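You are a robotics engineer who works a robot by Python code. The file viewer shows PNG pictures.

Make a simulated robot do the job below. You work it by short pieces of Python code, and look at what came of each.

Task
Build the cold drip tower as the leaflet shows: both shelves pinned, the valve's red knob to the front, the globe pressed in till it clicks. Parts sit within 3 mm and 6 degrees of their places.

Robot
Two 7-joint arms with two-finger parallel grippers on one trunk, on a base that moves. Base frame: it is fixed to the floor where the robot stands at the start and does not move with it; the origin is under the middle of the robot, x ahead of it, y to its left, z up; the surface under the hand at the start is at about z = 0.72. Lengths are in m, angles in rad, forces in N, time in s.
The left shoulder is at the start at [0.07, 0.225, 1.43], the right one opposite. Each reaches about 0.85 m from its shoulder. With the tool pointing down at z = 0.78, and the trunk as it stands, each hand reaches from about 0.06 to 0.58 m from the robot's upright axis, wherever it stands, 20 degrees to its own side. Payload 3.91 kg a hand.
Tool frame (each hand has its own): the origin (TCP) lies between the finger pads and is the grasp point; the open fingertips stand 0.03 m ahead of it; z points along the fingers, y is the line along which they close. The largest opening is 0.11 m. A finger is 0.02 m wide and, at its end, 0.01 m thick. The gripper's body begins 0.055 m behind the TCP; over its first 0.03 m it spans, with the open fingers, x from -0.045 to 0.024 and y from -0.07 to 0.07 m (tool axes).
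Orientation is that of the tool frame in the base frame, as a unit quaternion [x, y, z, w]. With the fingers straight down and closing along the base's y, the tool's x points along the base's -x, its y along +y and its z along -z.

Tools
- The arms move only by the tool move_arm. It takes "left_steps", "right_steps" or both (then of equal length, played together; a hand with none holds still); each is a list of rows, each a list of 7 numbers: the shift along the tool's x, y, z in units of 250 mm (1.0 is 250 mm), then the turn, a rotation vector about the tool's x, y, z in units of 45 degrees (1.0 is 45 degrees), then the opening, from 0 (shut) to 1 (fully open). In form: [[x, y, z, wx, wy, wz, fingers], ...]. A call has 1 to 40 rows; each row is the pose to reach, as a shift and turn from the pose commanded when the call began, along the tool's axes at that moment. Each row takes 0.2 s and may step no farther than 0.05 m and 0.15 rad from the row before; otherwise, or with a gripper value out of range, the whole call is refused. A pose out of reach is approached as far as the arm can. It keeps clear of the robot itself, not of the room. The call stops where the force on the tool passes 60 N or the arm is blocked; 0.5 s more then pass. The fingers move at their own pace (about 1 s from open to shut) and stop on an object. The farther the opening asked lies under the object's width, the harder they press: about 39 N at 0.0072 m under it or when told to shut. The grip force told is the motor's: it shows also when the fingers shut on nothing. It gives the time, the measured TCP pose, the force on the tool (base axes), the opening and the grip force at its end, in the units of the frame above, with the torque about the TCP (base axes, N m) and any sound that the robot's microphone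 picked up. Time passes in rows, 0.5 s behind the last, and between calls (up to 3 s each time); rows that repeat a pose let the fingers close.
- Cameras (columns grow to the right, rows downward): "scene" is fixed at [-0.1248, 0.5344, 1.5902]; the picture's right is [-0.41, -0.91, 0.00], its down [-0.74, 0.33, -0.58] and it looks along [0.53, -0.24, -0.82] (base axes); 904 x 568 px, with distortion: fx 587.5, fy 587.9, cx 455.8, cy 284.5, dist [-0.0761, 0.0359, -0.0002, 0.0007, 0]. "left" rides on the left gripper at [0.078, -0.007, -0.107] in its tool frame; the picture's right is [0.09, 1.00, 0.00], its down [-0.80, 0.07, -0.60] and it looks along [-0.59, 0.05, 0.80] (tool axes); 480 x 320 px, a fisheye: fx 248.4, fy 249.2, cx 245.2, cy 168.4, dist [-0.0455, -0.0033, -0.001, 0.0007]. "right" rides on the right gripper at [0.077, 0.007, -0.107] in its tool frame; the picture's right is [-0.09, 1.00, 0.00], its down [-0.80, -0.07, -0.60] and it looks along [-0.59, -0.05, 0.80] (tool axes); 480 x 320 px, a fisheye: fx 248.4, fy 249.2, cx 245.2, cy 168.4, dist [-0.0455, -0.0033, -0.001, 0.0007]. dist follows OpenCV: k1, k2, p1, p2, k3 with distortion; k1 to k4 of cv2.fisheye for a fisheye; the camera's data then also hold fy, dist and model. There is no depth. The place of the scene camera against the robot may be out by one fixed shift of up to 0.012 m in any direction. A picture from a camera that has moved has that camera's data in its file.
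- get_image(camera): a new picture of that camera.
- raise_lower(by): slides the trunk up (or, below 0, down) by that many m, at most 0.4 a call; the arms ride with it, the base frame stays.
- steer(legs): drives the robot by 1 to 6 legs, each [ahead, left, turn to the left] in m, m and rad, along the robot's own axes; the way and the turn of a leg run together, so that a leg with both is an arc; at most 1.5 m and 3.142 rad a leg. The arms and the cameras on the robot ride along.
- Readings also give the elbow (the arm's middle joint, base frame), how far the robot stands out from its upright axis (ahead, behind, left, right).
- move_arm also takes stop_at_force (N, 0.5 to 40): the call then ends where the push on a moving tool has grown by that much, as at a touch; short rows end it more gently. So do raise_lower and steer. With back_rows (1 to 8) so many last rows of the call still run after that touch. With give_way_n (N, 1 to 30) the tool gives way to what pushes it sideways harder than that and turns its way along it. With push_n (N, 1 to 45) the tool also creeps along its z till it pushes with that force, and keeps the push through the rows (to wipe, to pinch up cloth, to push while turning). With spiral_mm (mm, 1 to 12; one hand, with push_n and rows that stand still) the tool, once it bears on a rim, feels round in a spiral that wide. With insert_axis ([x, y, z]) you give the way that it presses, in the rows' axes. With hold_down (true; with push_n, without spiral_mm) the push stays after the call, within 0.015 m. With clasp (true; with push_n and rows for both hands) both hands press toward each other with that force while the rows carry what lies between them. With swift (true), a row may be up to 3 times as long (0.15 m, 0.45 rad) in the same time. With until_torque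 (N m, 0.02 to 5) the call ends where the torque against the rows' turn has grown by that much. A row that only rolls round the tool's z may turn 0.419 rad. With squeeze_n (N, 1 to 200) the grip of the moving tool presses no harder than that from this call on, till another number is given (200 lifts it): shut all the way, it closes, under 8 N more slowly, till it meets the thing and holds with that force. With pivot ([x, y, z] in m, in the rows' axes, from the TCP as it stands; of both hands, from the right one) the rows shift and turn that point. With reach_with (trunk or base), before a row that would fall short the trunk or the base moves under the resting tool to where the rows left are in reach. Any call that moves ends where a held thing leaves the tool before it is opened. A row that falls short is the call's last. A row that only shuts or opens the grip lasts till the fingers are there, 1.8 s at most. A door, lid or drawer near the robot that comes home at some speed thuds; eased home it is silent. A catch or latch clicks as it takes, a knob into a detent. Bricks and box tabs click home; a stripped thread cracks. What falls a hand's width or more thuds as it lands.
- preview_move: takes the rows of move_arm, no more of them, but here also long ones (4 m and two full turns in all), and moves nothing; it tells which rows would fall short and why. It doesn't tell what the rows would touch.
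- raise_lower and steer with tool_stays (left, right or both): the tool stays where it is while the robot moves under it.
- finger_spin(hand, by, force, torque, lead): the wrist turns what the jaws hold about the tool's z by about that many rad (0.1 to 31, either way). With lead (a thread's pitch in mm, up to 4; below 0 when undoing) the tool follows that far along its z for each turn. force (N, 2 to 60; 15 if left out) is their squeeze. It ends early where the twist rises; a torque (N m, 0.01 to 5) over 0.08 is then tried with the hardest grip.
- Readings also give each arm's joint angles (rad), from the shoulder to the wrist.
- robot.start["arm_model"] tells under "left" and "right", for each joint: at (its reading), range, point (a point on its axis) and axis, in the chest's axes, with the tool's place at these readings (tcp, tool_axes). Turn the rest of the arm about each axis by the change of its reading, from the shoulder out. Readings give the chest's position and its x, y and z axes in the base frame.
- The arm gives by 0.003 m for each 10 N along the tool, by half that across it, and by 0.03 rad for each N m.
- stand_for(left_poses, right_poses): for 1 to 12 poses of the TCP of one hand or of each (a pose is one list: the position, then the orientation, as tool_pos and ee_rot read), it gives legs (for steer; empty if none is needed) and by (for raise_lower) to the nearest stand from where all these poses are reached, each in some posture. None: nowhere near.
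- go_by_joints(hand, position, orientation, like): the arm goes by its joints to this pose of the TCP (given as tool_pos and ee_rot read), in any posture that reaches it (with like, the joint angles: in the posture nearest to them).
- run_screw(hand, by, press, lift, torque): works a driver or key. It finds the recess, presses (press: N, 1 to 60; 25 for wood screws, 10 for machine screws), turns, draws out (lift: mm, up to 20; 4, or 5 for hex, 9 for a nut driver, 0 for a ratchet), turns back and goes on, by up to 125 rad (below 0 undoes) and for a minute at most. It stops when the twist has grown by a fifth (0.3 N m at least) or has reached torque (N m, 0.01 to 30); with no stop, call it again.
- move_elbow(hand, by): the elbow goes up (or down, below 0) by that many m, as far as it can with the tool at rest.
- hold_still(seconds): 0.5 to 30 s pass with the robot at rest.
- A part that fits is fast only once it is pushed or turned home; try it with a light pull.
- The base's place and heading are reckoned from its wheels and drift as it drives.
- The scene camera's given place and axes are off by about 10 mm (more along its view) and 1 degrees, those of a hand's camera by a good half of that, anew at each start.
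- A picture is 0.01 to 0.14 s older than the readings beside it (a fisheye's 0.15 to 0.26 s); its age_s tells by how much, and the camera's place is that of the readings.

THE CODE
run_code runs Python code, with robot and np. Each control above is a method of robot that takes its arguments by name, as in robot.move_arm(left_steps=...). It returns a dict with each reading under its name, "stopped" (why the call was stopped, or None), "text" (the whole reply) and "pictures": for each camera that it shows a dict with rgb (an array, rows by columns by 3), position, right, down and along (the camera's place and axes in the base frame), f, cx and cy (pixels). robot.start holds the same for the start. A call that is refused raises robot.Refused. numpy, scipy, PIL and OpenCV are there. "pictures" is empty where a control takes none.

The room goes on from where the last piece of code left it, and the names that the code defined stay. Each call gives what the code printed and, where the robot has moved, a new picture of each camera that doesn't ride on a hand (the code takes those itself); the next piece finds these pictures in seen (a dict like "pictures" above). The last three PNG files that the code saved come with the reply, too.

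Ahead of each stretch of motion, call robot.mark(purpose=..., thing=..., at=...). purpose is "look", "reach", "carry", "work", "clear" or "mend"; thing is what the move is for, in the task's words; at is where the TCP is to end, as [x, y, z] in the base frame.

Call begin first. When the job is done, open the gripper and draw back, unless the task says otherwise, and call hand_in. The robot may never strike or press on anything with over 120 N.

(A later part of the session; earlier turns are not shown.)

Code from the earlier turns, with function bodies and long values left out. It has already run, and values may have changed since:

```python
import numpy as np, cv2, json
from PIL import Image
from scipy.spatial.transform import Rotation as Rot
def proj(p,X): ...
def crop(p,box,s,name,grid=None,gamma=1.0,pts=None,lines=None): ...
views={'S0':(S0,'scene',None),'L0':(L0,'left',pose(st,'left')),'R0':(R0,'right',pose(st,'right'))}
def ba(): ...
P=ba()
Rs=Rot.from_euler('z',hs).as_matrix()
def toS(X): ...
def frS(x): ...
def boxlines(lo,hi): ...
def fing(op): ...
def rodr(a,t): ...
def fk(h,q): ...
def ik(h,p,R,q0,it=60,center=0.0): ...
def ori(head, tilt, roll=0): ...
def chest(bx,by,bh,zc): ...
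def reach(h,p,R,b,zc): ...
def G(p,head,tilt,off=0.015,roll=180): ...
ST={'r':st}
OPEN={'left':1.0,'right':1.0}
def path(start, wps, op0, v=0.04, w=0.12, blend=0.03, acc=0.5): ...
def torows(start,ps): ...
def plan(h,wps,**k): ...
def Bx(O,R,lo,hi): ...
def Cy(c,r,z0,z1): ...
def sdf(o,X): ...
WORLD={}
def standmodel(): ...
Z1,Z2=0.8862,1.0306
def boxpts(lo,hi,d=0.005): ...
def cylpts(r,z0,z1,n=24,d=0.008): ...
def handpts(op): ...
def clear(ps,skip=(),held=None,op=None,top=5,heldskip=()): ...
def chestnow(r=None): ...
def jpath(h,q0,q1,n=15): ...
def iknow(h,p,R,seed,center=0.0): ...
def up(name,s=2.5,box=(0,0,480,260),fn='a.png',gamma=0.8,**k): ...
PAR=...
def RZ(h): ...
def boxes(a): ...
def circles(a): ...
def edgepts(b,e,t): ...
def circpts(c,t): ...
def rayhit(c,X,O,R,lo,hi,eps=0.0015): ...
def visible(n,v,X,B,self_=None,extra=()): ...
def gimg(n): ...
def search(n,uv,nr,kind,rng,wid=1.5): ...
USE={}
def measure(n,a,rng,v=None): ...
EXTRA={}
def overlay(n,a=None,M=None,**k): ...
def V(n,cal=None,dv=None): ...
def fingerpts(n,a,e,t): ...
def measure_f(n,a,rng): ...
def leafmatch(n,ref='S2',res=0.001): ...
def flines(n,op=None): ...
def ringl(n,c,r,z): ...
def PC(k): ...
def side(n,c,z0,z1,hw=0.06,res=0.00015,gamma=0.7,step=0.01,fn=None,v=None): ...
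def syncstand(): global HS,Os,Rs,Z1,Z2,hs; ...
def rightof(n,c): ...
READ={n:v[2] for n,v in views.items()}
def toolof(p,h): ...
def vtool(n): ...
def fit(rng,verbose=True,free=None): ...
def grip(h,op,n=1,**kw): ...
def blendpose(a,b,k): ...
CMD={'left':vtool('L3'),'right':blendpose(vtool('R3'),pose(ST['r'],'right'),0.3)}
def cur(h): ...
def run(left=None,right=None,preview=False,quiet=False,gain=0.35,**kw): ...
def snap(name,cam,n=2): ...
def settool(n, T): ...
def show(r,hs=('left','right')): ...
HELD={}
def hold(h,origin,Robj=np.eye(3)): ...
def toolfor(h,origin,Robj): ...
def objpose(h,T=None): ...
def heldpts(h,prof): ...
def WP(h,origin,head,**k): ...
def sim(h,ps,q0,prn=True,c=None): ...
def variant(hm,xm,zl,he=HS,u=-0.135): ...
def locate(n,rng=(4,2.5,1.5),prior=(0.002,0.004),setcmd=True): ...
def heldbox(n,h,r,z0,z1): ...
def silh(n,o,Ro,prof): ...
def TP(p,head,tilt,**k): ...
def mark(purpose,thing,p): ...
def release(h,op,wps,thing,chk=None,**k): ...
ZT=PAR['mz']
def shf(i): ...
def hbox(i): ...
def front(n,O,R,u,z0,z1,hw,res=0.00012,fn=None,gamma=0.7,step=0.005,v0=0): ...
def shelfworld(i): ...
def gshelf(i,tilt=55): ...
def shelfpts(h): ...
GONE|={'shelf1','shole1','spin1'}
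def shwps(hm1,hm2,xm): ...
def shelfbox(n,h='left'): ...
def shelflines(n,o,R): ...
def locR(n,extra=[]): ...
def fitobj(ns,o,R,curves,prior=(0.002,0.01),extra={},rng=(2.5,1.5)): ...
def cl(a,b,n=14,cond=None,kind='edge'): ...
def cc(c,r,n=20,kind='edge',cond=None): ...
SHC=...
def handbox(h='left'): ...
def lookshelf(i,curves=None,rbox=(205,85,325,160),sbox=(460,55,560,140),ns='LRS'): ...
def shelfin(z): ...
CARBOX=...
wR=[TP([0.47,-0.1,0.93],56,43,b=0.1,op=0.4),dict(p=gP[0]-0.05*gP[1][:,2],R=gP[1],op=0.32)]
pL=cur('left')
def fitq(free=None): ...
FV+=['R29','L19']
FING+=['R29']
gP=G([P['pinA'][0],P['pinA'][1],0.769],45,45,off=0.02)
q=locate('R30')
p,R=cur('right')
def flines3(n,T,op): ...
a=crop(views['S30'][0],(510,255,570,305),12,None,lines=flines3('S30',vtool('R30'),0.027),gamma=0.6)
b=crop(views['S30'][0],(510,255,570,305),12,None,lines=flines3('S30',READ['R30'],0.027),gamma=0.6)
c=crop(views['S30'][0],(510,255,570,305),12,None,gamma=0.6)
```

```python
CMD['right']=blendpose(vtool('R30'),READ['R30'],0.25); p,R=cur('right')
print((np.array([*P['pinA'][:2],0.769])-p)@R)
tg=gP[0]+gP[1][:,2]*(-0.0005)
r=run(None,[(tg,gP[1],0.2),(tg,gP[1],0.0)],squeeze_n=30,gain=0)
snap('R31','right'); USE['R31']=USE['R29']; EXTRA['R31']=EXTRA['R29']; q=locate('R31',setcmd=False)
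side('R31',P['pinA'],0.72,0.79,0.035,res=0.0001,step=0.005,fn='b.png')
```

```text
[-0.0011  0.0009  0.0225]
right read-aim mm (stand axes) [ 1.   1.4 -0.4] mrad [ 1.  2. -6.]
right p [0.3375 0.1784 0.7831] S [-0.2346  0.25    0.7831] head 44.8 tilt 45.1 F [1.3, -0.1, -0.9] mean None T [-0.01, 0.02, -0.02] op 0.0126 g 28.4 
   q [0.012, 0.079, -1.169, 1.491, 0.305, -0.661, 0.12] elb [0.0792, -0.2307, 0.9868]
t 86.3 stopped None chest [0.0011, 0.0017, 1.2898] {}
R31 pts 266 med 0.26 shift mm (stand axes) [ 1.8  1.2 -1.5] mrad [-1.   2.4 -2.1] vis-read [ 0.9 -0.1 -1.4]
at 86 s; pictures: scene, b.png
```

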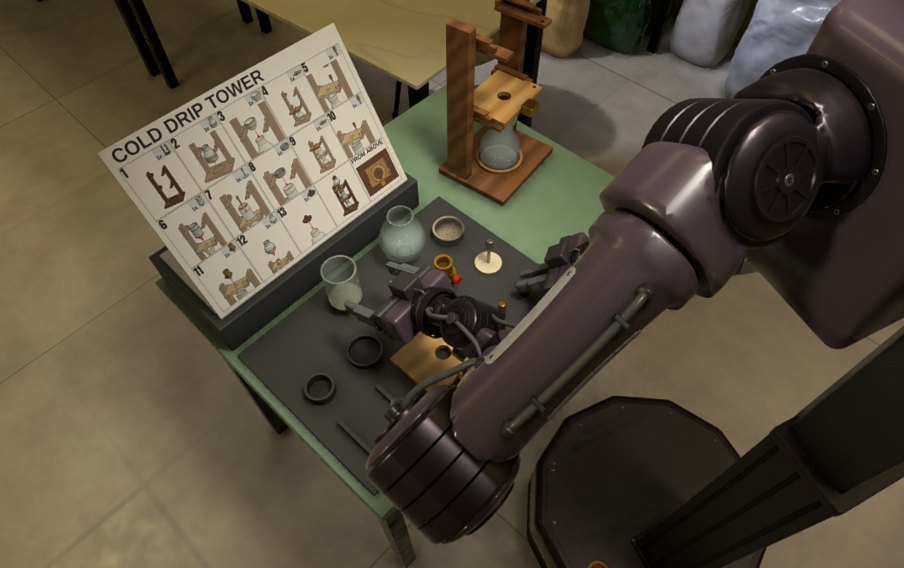

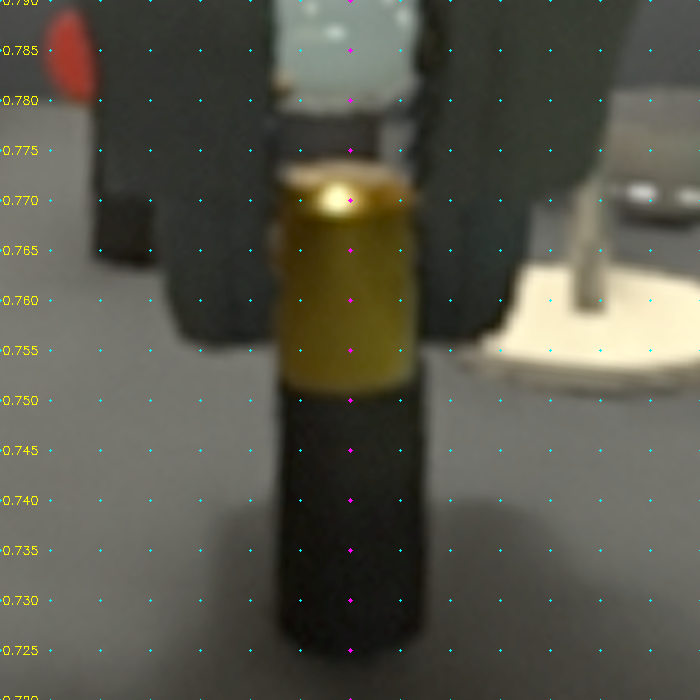

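```python
CMD['right']=blendpose(vtool('R31'),CMD['right'],0.3)
p,R=vtool('R31'); HELD['right']=((np.array([*P['pinA'][:2],0.753])-p)@R,R.T@RZ(np.radians(45))); print(HELD['right'][0]); HELD['right'][0][1]=0.0
WORLD['pinA']=[Cy(P['pinA'],0.0075,ZT,0.753)]
profP=[(0.003,-0.026,0),(0.0065,0,0.019)]; SHT=Z1+0.0097
o0=objpose('right')[0]; HP=35
wps=[WP('right',o0+[0,0,0.036],45,v=0.012,b=0.008),WP('right',[0.40,0.11,0.88],42,b=0.06),WP('right',frS([-0.13,-0.05,SHT+0.04]),HP,b=0.05),WP('right',frS([-0.05,-0.0585,SHT+0.036]),HP,v=0.03)]
full=plan('right',wps+[WP('right',frS([-0.03,-0.0575,SHT+0.03]),HP,b=0),WP('right',frS([-0.03,-0.0575,SHT]),HP)])
o=sim('right',full,ST['r']['right_joint angles']); clear(full,held=heldpts('right',profP),op=0.013,top=8,heldskip=['pinA','shelfLo','rail1']); rr=run(None,full,preview=True)
if 'every row' in rr['text']:
    mark('carry','pin of the lower shelf',full[-1][0]); r=run(None,plan('right',wps)); snap('R32','right'); snap('S32','scene')
    USE['R32']=GONE|{'cyl','globe','valve','lid','hole1'}; EXTRA['R32']=CARBOX+[heldbox('R32','right',0.008,-0.03,0.02)]; q=locate('R32',rng=(5,3,2))
    up('R32',box=(0,0,480,230),s=2.8,pts=q); o,Ro=objpose('right'); print(toS(o)); side('R32',o,o[2]-0.06,o[2]+0.025,0.035,res=0.0001,step=0.005,fn='b.png')
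```

```text
[ 0.0115 -0.0007  0.029 ]
1 [ 0.02  0.07 -1.16  1.51  0.3  -0.69  0.12] 0.0001 [ 0.081 -0.23   0.99 ]
5 [ 0.02  0.15 -1.09  1.74  0.26 -0.86  0.1 ] 0.0 [ 0.081 -0.254  0.991]
9 [-0.03  0.13 -0.61  1.93 -0.23 -1.03  0.21] 0.0 [ 0.075 -0.255  0.991]
13 [ 0.18 -0.06 -0.17  1.71 -0.63 -1.09  0.24] 0.0 [ 0.139 -0.204  0.999]
17 [ 0.46 -0.08 -0.25  1.27 -0.46 -0.92  0.16] 0.0 [ 0.217 -0.198  1.031]
18 [ 0.46 -0.07 -0.26  1.25 -0.45 -0.89  0.15] 0.0 [ 0.216 -0.199  1.031]
clear: fing/shelfLo 0@17, fing/rail1 5@17, fing/pinA 12@0, body/rail2 13@15, held/table 13@0, fing/posts 33@16, held/funnel 34@17, fing/pinB 38@0
18 rows: every row is in reach
right read-aim mm (stand axes) [ 0.6 -2.4 -0.9] mrad [ 4. -1. -0.]
right p [ 0.641  -0.0091  0.9573] S [-0.0617 -0.0621  0.9573] head 35.1 tilt 45.1 F [0.8, -0.5, -0.2] mean None T [-0.01, -0.02, 0.02] op 0.0125 g 28.7 
   q [0.389, -0.079, -0.195, 1.443, -0.559, -1.023, 0.208] elb [0.1995, -0.196, 1.022]
t 90.0 stopped None chest [0.0032, 0.0033, 1.2894] {}
R32 pts 134 med 0.17 shift mm (stand axes) [-0.5 -0.6 -1.5] mrad [ 0.7  1.5 -3.6] vis-read [-1.1  1.  -1.2]
[-0.0506 -0.0599  0.9274]
at 90 s; pictures: scene, a.png, b.png
```

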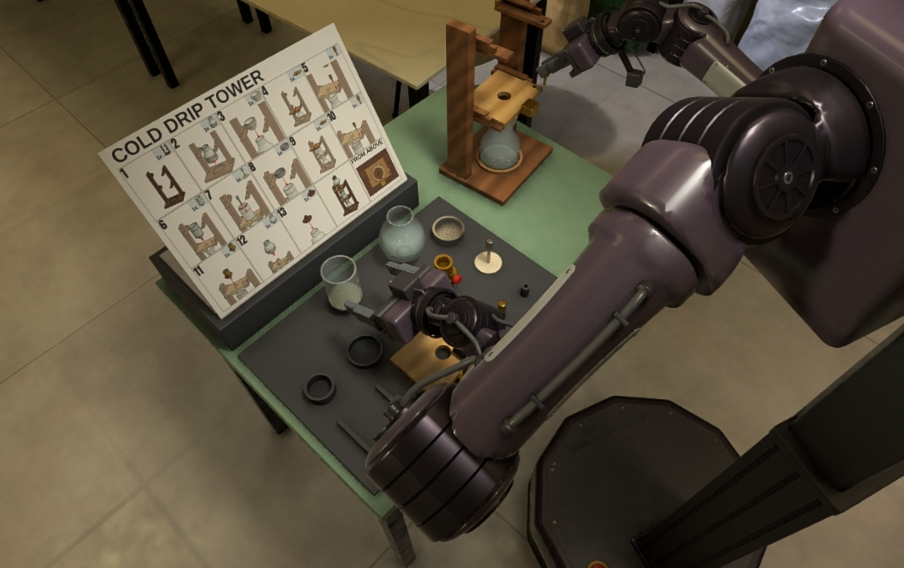

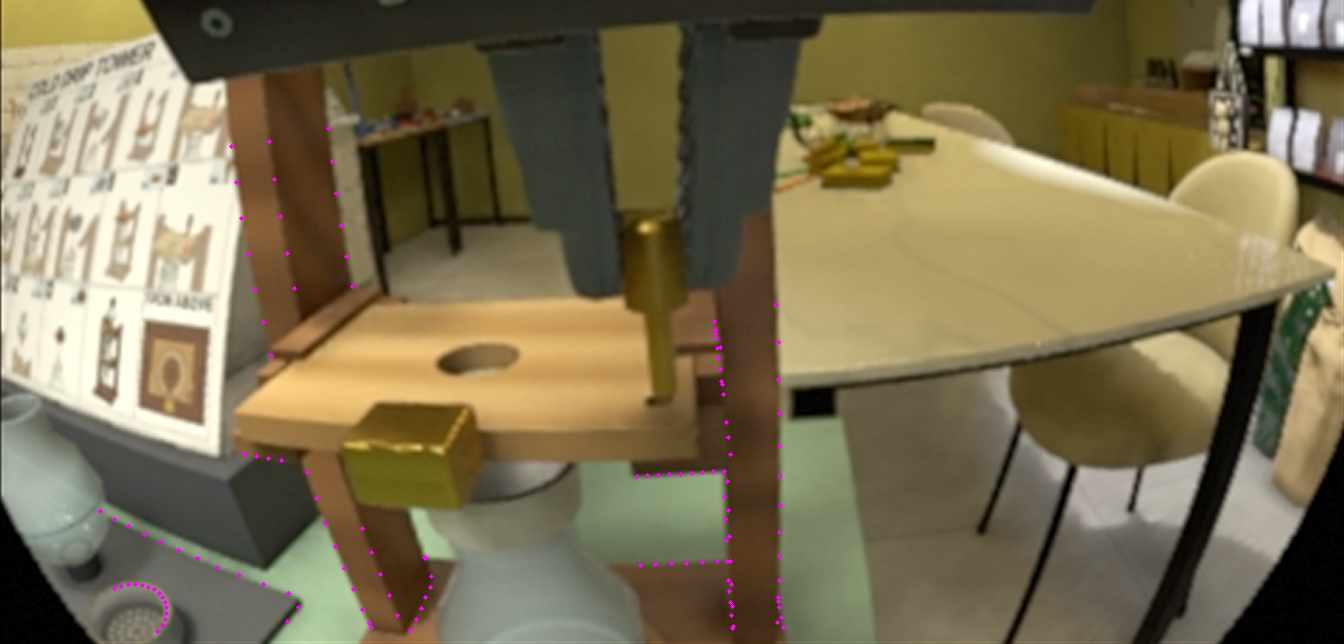

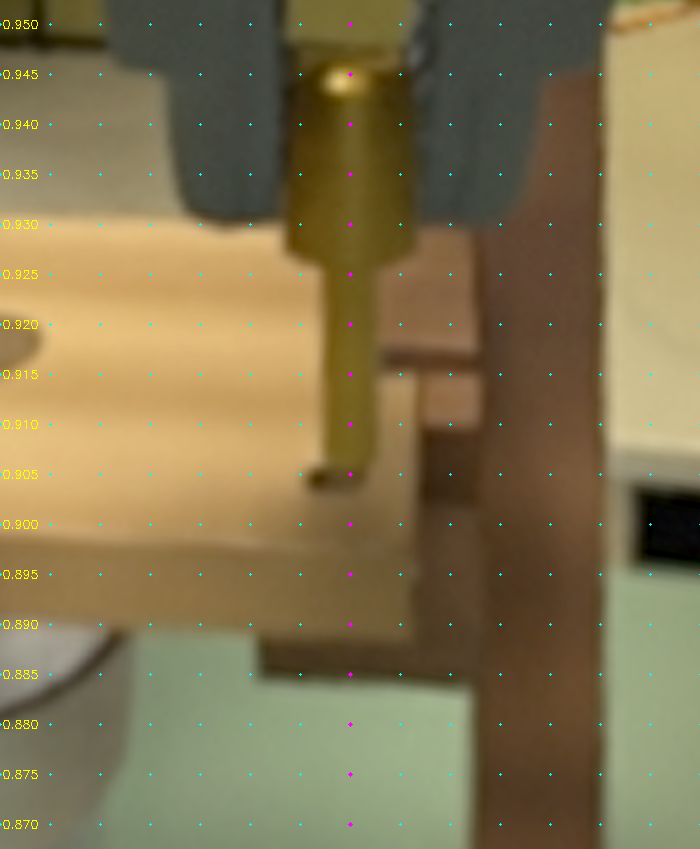

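```python
hbR=[(cur('right')[0],cur('right')[1],(-0.012,-0.025,-0.06),(0.012,0.025,0.032)),heldbox('R32','right',0.008,-0.026,0.02)]
HB=[(frS([0.001,-0.001,Z1]),Rs,(-0.069,-0.016,-0.001),(-0.044,0.016,0.019))]
oS,RS_=fitobj(['R32','S32'],frS([0.0012,-0.0009,Z1]),Rs,SHC[2:5]+SHC[7:],prior=(0.001,0.004),extra={'R32':hbR+HB,'S32':hbR+HB})
holeLo=oS+RS_@[-0.031,-0.0571,0.0095]; print('hole',toS(holeLo))
def pinlines(n,o,R): return [proj(V(n),circpts(([0,0,z],r),np.linspace(0,6.3,20))@R.T+o) for r,z in [(0.0027,-0.022),(0.0065,0),(0.0065,0.019)]]
def holeline(n,c): return [proj(V(n),circpts((c,0.003),np.linspace(0,6.3,20)))]
o,Ro=objpose('right')
a=crop(views['S32'][0],(522,58,562,100),16,None,lines=pinlines('S32',o,Ro)+holeline('S32',holeLo),gamma=0.7); b=crop(views['S32'][0],(522,58,562,100),16,None,gamma=0.7)
Image.fromarray(np.hstack([a,b])).save('a.png')
```

```text
fit {'R32': (36, 0.14), 'S32': (50, 0.19)} pos [ 0.001  -0.0002  0.8845] rot [ 0.0029  0.0018 -0.0026] shift [-0.2  0.7  0.7]
hole [-0.0301 -0.0573  0.8939]
at 90 s; pictures: a.png
```

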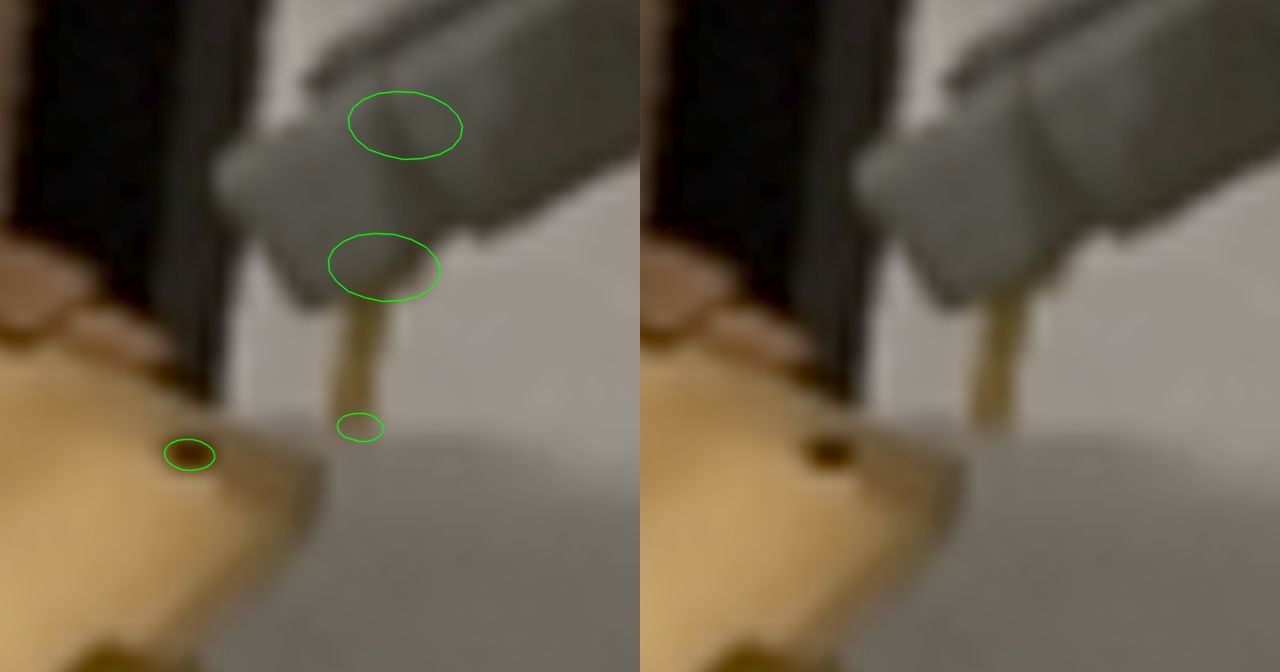

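```python
hold('right',o+Rs@[0.0012,0,0],Ro)
pr_=plan('right',[WP('right',holeLo+[0,0,0.0255],HP,v=0.008)]); r=run(None,pr_)
def lookpin(i,hole,sbox):
    R_,S_='R%d'%i,'S%d'%i; snap(R_,'right'); snap(S_,'scene')
    USE[R_]=USE['R32']; EXTRA[R_]=CARBOX+[heldbox(R_,'right',0.008,-0.03,0.02)]; q=locate(R_); o,Ro=objpose('right'); print('head bottom - hole',(o-hole)@Rs,'axis',Ro[:,2]@Rs)
    a=side(R_,hole,hole[2]-0.015,hole[2]+0.045,0.02,res=0.00008,step=0.005)
    b=crop(views[S_][0],sbox,18.75,None,gamma=0.7,lines=holeline(S_,hole)); hh=min(a.shape[0],b.shape[0])
    Image.fromarray(np.hstack([a[:hh],b[:hh]])).save('a.png'); return o,Ro
o,Ro=lookpin(33,holeLo,(515,60,555,100))
```

```text
right read-aim mm (stand axes) [2.  1.9 2.6] mrad [-5. -3.  6.]
right p [0.6559 0.0055 0.9507] S [-0.0415 -0.0566  0.9507] head 34.9 tilt 45.0 F [-0.5, 0.0, -0.1] mean None T [0.01, 0.0, -0.03] op 0.0125 g 28.8 
   q [0.445, -0.08, -0.237, 1.346, -0.508, -0.976, 0.185] elb [0.2175, -0.1946, 1.0287]
t 91.0 stopped None chest [0.0035, 0.0034, 1.2893] {}
R33 pts 100 med 0.19 shift mm (stand axes) [ 0.5  1.  -0.3] mrad [-2.6 -1.3  3.1] vis-read [-0.7 -0.3 -2. ]
head bottom - hole [0.0014 0.0015 0.0262] axis [-0.0028  0.0049  1.    ]
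at 91 s; pictures: scene, a.png
```

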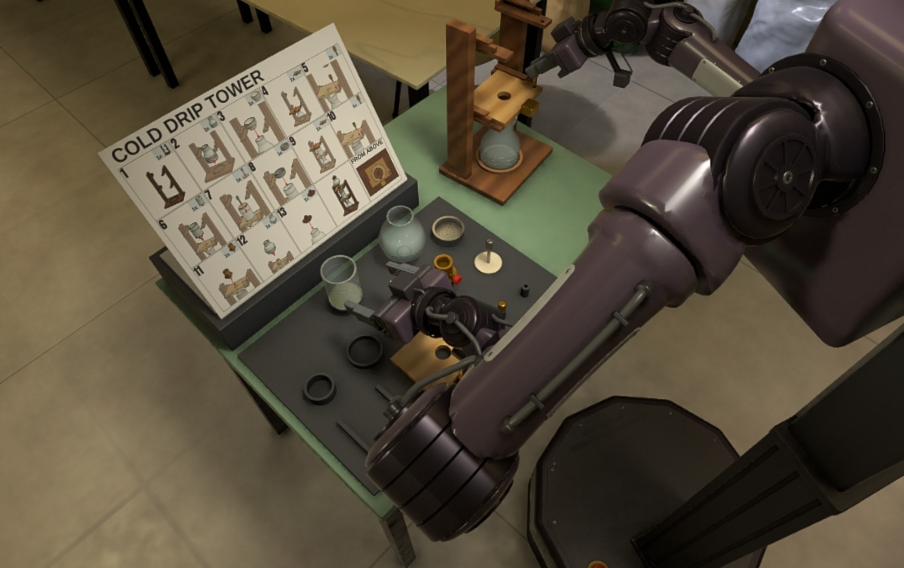

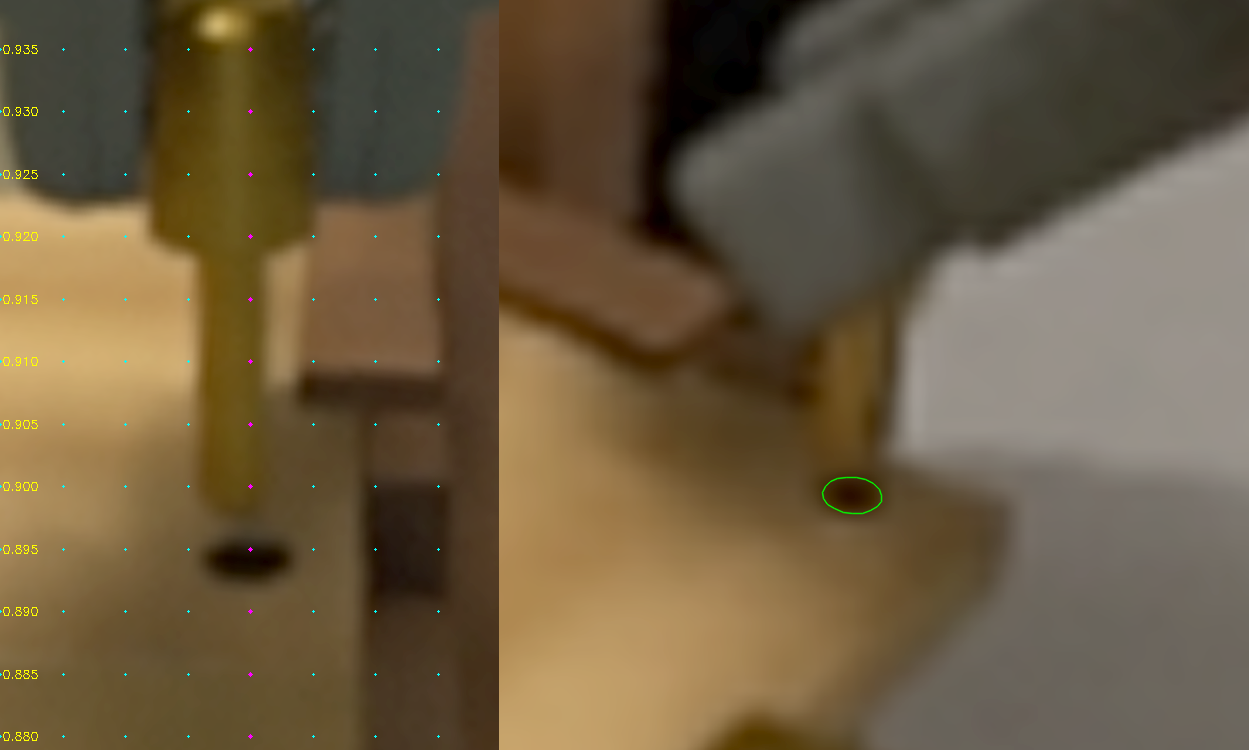

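```python
pr_=plan('right',[WP('right',holeLo+Rs@[0,0.0002,0.0245],HP,v=0.0015,b=0),WP('right',holeLo+Rs@[0,0.0002,-0.003],HP,v=0.004)])
mark('work','pin of the lower shelf',WP('right',holeLo,HP)['p']); r=run(None,pr_,stop_at_force=4.5); print(np.array(r['right_contact_force'])@Rs)
o,Ro=lookpin(34,holeLo,(515,60,555,100))
```

```text
right read-aim mm (stand axes) [ 0.1 -2.1  4.5] mrad [ 4. -3. -2.]
right p [0.6561 0.0013 0.9241] S [-0.0434 -0.0604  0.9241] head 34.9 tilt 45.0 F [1.4, 2.2, 1.3] mean None T [0.08, -0.06, 0.0] op 0.0125 g 28.8 
   q [0.429, -0.065, -0.253, 1.299, -0.473, -0.909, 0.168] elb [0.2125, -0.2002, 1.0248]
t 93.6 stopped stopped in row 9 (right hand): the force on the tool changed by as much as was asked; the commanded pose now lies on the row's line, as far along as the tool got chest [0.0035, 0.0036, 1.2893] {'stopped in row 9 (right hand)': "the force on the tool changed by as much as was asked; the commanded pose now lies on the row's line, as far along as the tool got"}
[2.2975 1.2334 1.3   ]
R34 pts 119 med 0.23 shift mm (stand axes) [-0.6  1.3 -0.9] mrad [-1.   2.6  0.2] vis-read [-0.5  1.4 -1. ]
head bottom - hole [-0.0004 -0.0004  0.0005] axis [-0.0005 -0.003   1.    ]
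at 94 s; pictures: scene, a.png
```

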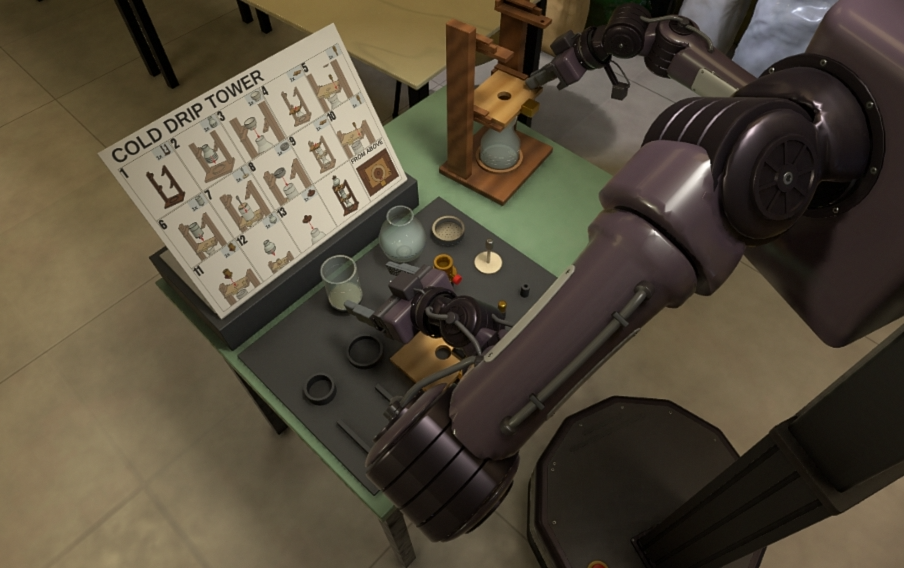

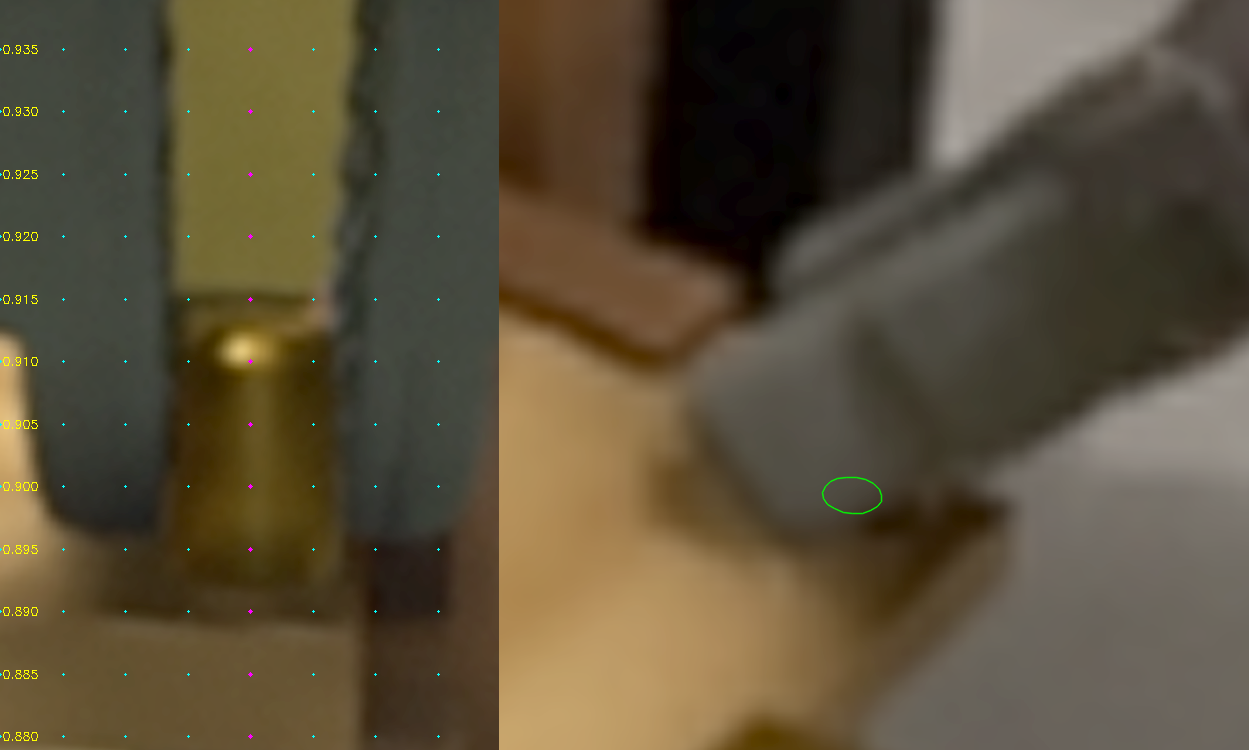

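```python
WORLD['pinLo']=[Cy(holeLo,0.0065,0.87,0.9135)]
p0,R0_=cur('right'); waitR=(frS([-0.15,-0.205,1.02]),ori(72,39,180))
w1=[dict(p=p0-0.04*R0_[:,2]+Rs@[-0.012,0,0],R=R0_,v=0.02,op=0.3),dict(p=waitR[0],R=waitR[1],op=0.9)]
OPEN['right']=0.21; pr_=plan('right',w1); o=sim('right',pr_,ST['r']['right_joint angles']); clear(pr_,top=6); rr=run(None,pr_,preview=True); OPEN['right']=0
if 'every row' in rr['text']:
    r=release('right',0.21,w1,'pin of the lower shelf'); snap('R35','right'); snap('S35','scene'); snap('L35','left')
    USE['R35']=USE['R5']|GONE|{'hole1'}; EXTRA['R35']=CARBOX; q=locate('R35')
    up('R35',box=(120,0,400,220),s=4.5,pts=q); crop(views['S35'][0],(460,55,560,140),11,'c.png',gamma=0.8)
    Image.fromarray(np.hstack([side('L35',PC('cyl'),0.71,0.85,0.045),side('L35',PC('globe'),0.71,0.85,0.05)])).save('b.png')
```

```text
1 [ 0.41 -0.06 -0.24  1.34 -0.49 -0.94  0.18] 0.0 [ 0.206 -0.202  1.023]
5 [ 0.45 -0.12  0.2   1.4  -1.15 -1.05  0.22] 0.0001 [ 0.217 -0.191  1.03 ]
9 [ 0.86  0.5  -0.37  1.03 -1.44 -0.13  0.39] 0.0 [ 0.284 -0.363  1.131]
10 [ 0.92  0.54 -0.45  0.98 -1.44 -0.05  0.36] 0.0 [ 0.288 -0.371  1.144]
clear: fing/pinLo 6@0, fing/shelfLo 9@0, fing/rail1 19@0, body/rail2 28@0, fing/posts 45@0, fing/funnel 51@0
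10 rows: every row is in reach
right read-aim mm (stand axes) [-0.5 -0.3  1.2] mrad [ 1. -0. -3.]
right p [ 0.6337 -0.1775  1.0212] S [-0.1505 -0.2053  1.0212] head 71.8 tilt 38.9 F [0.6, -0.1, 0.3] mean None T [-0.01, -0.04, 0.0] op 0.0988 g 0.0 
   q [0.881, 0.529, -0.387, 1.018, -1.459, -0.087, 0.367] elb [0.2852, -0.3694, 1.1385]
t 97.3 stopped None chest [0.0043, 0.0007, 1.2902] {}
R35 pts 247 med 0.22 shift mm (stand axes) [-2.  -1.7 -1.7] mrad [ 5.5 -3.2 -1. ] vis-read [-1.8 -1.6 -2.4]
at 97 s; pictures: scene, a.png, c.png, b.png
```

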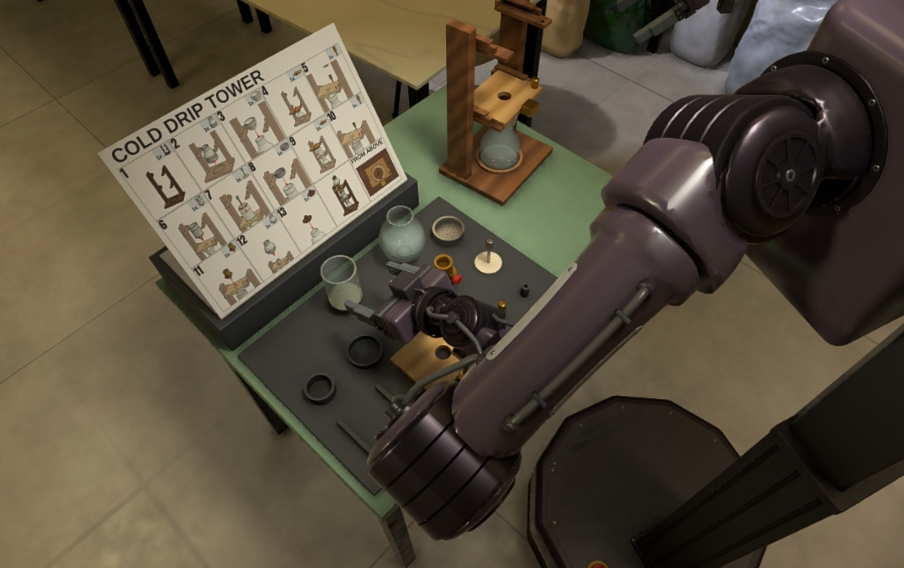

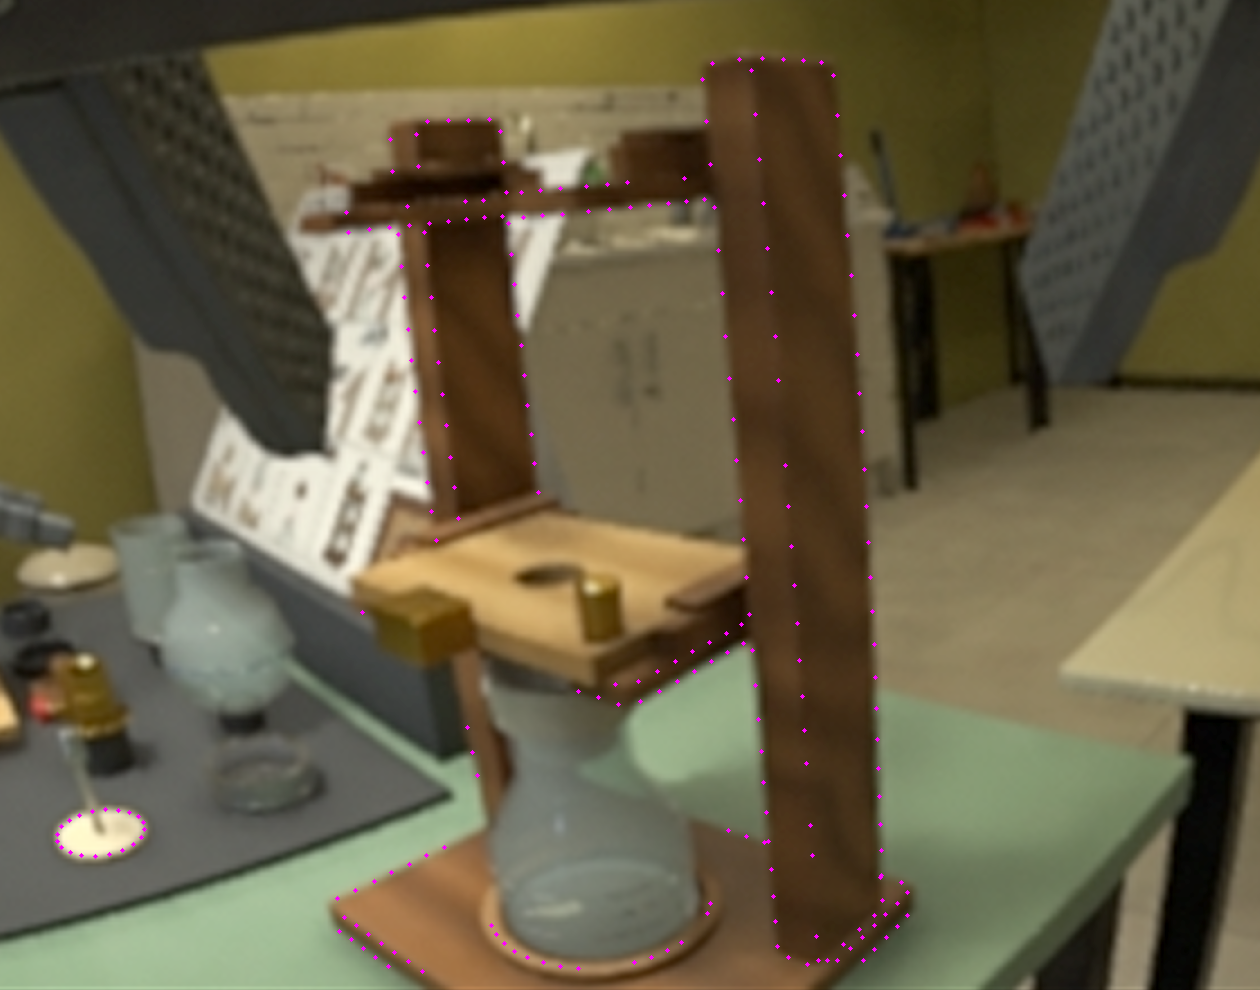

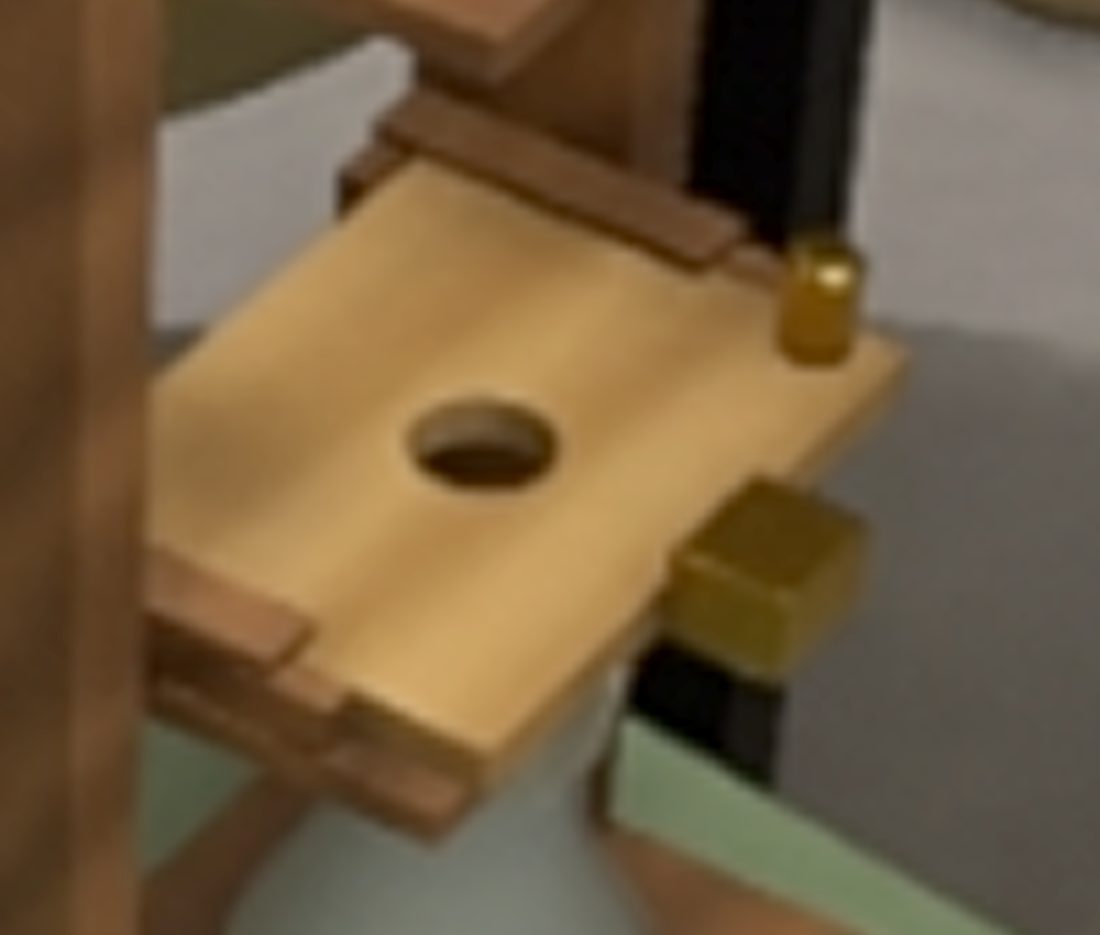

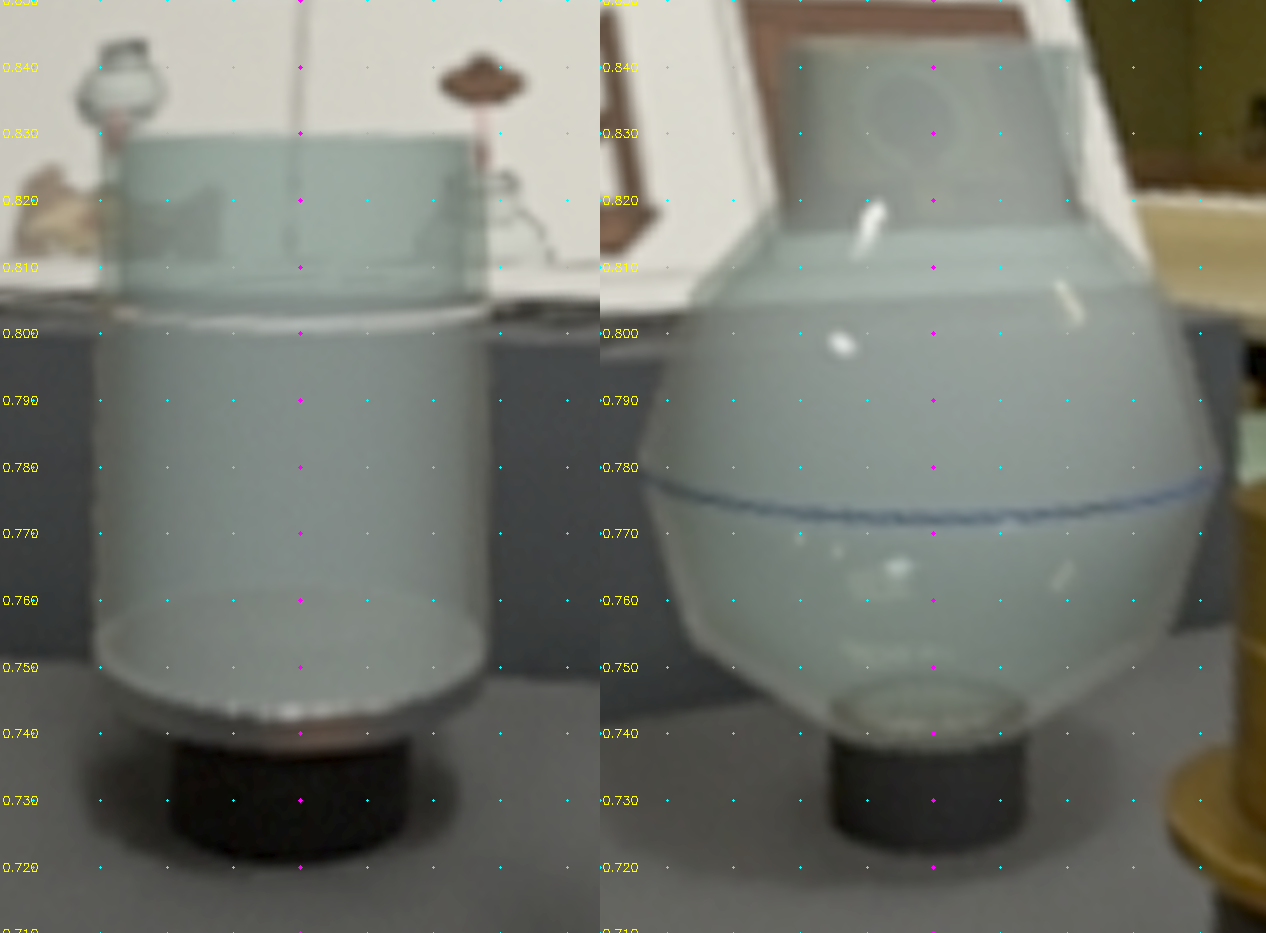

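```python
cY=PC('cyl')-0.0012*rightof('L35',PC('cyl')); gY=G([cY[0],cY[1],0.811],27,25,off=0.016)
pl_=plan('left',[dict(p=gY[0]-0.025*gY[1][:,2],R=gY[1],op=0.7,v=0.03),dict(p=gY[0],v=0.012)]); clear(pl_,skip=['cyl'])
mark('reach','cylinder',gY[0]); r=run(pl_); snap('L36','left'); side('L36',cY,0.73,0.85,0.06,fn='b.png'); up('L36',box=(0,0,480,230),s=2.5)
print((np.array([cY[0],cY[1],0.811])-cur('left')[0])@cur('left')[1])
```

```text
clear: body/sh2 17@5, body/lid 30@5, body/table 42@5, body/oring 44@5, fing/globe 45@5
left read-aim mm (stand axes) [ 1.  -1.  -0.6] mrad [-4.  0. -7.]
left p [0.4459 0.4713 0.8172] S [0.0033 0.4524 0.8172] head 26.5 tilt 25.0 F [0.8, 0.8, 0.2] mean None T [0.03, 0.01, -0.01] op 0.0771 g 0.0 
   q [-0.34, 0.956, -0.536, 1.602, 0.688, -0.436, 1.087] elb [0.0267, 0.4654, 1.1138]
t 99.0 stopped None chest [0.005, 0.0017, 1.2904] {}
[-0.      0.0004  0.0156]
at 99 s; pictures: scene, b.png, a.png
```

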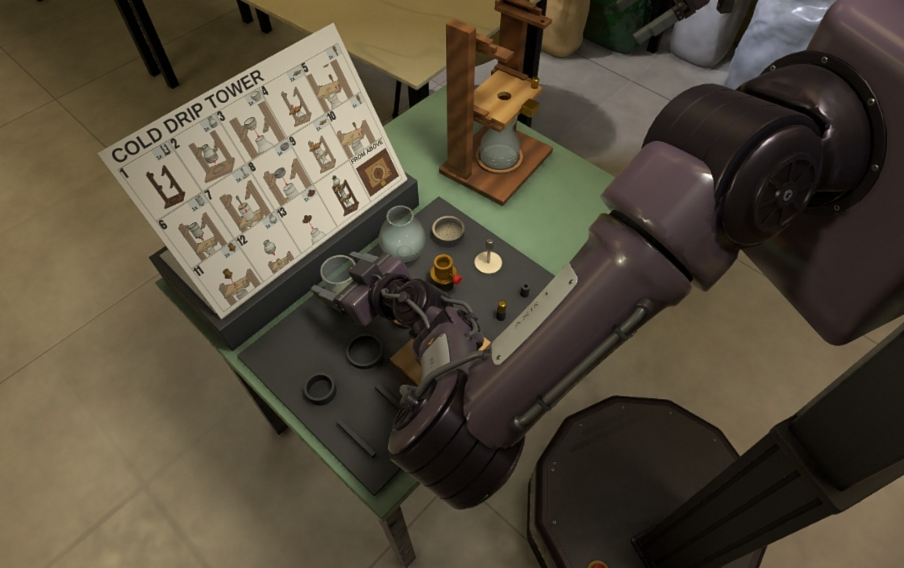

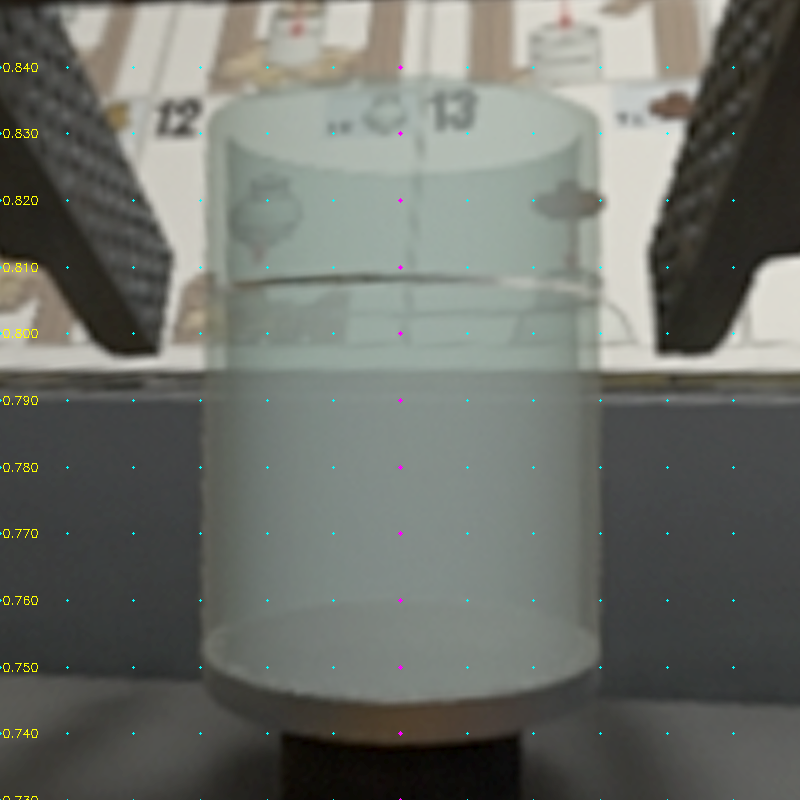

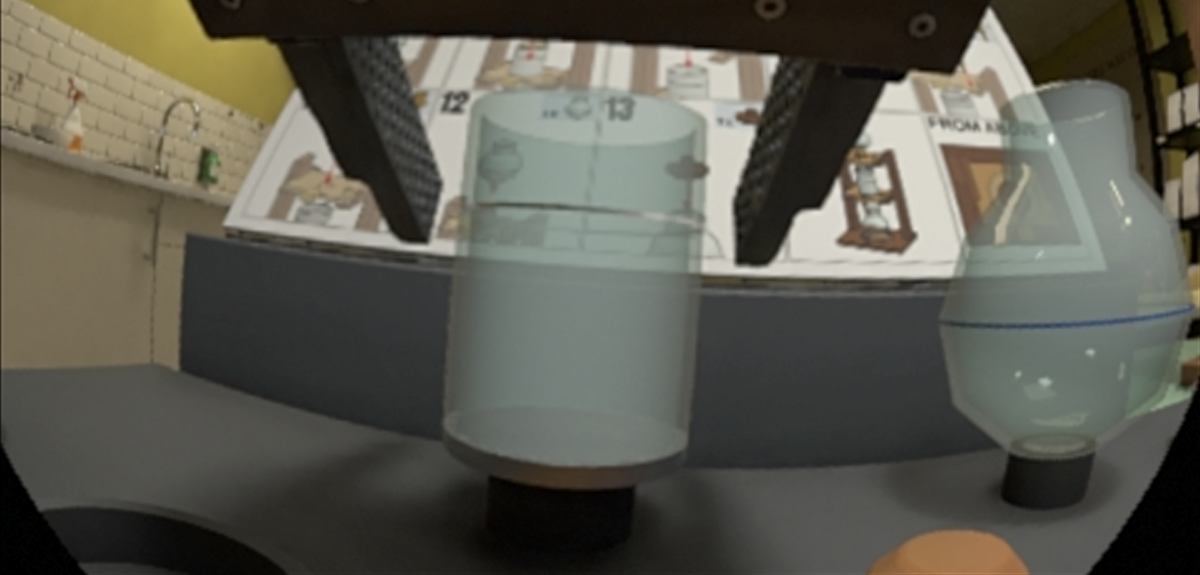

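```python
r=grip('left',0,squeeze_n=22)
hold('left',[cY[0],cY[1],0.7475],RZ(np.radians(27))); HELD['left'][0][1]=0.0002
profY=[(0.012,-0.021,0),(0.029,0,0.082)]; GONE|={'cyl'}; WORLD['cyl']=[Cy(cY,0.018,ZT,0.747)]
o0=objpose('left')[0]; SHT=0.8939
wps=[WP('left',o0+[0,0,0.033],27,v=0.014,b=0.008),WP('left',[0.44,0.44,0.88],18,b=0.05),WP('left',[0.47,0.22,0.93],-8,b=0.1),WP('left',frS([-0.115,0.003,SHT+0.036]),19)]
full=plan('left',wps+[WP('left',frS([-0.06,0,SHT+0.033]),HS-3),WP('left',frS([0.001,0,SHT+0.025]),HS,b=0),WP('left',frS([0.001,0,SHT]),HS)])
o=sim('left',full,ST['r']['left_joint angles']); clear(full,held=heldpts('left',profY),op=0.058,top=9,heldskip=['cyl']); rr=run(full,preview=True)
```

```text
left p [0.4459 0.4714 0.8161] S [0.0033 0.4524 0.8161] head 26.6 tilt 24.8 F [0.4, -0.6, -0.8] mean [-0.1, -0.04, 0.22] T [-0.02, -0.02, -0.03] op 0.0572 g 19.7 
   q [-0.34, 0.956, -0.536, 1.602, 0.691, -0.438, 1.082] elb [0.0267, 0.4654, 1.1138]
t 100.2 stopped None chest [0.0048, 0.0015, 1.2904] {}
1 [-0.35  0.98 -0.52  1.64  0.68 -0.47  1.09] 0.0 [0.026 0.468 1.121]
5 [-0.67  1.39 -0.35  2.01  0.75 -0.61  1.24] 0.0 [0.047 0.518 1.232]
9 [-0.56  1.3  -0.35  2.27  0.58 -0.6   0.95] 0.0 [0.04  0.511 1.208]
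13 [-0.03  0.56 -0.79  2.18  0.87 -0.81  0.13] 0.0 [0.076 0.372 1.03 ]
17 [ 0.36 -0.18 -0.92  1.43  1.44 -0.66 -0.21] 0.0001 [0.185 0.155 1.022]
21 [ 0.52 -0.22 -0.75  1.05  1.23 -0.63  0.06] 0.0 [0.227 0.144 1.047]
clear: held/shelfLo -3@20, body/rail2 4@20, fing/rail2 12@18, held/funnel 13@20, held/table 13@0, held/rail1 22@20, held/rail2 24@17, held/pinLo 26@18, body/sh2 29@0
21 rows: every row is in reach
at 100 s; pictures: scene
```

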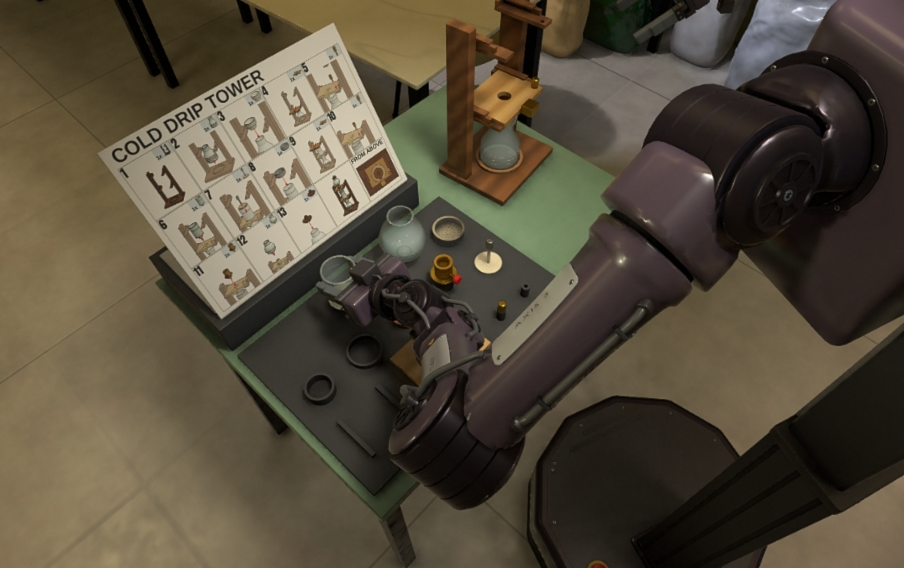

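```python
wps[-1]=WP('left',frS([-0.112,0.003,SHT+0.04]),19)
mark('carry','cylinder',full[-1][0]); r=run(plan('left',wps)); snap('L37','left'); snap('R37','right'); snap('S37','scene')
USE['L37']=USE['L8']|GONE|{'hole1'}; EXTRA['L37']=CARBOX+[heldbox('L37','left',0.03,-0.022,0.084)]; q=locate('L37')
up('L37',box=(0,0,480,230),s=2.8,pts=q); o,Ro=objpose('left'); print(toS(o),Ro[:,2]@Rs); side('L37',o,o[2]-0.04,o[2]+0.09,0.05,fn='b.png')
PY_=[(0.029,0),(0.029,0.082),(0.0115,-0.018)]
locR('R37',[(o,Ro,(-0.03,-0.03,-0.022),(0.03,0.03,0.084))]); up('R37',box=(200,80,400,220),s=6,lines=silh('R37',o,Ro,PY_),fn='c.png')
```

```text
left read-aim mm (stand axes) [0.4 0.4 1.9] mrad [-1.  2. -7.]
left p [0.5521 0.0189 1.0059] S [-0.1255  0.0059  1.0059] head 18.4 tilt 25.1 F [0.0, -0.7, -0.7] mean None T [0.01, 0.01, -0.01] op 0.0572 g 19.4 
   q [1.269, 0.201, -2.079, 1.632, 1.187, -1.758, 1.005] elb [0.3501, 0.2664, 1.1926]
t 107.2 stopped None chest [0.0061, -0.0015, 1.2913] {}
L37 pts 55 med 0.24 shift mm (stand axes) [-0.2 -1.2 -1. ] mrad [-1.4  2.   0.4] vis-read [-0.4 -1.3 -2. ]
[-0.1123  0.0019  0.9338] [0.0031 0.0018 1.    ]
R37 pts 227 med 0.22 shift mm (stand axes) [-0.7 -0.2 -0.7] mrad [ 1.9 -2.  -1.1] vis-read [-1.3 -1.5 -2.4]
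at 107 s; pictures: scene, a.png, b.png, c.png
```

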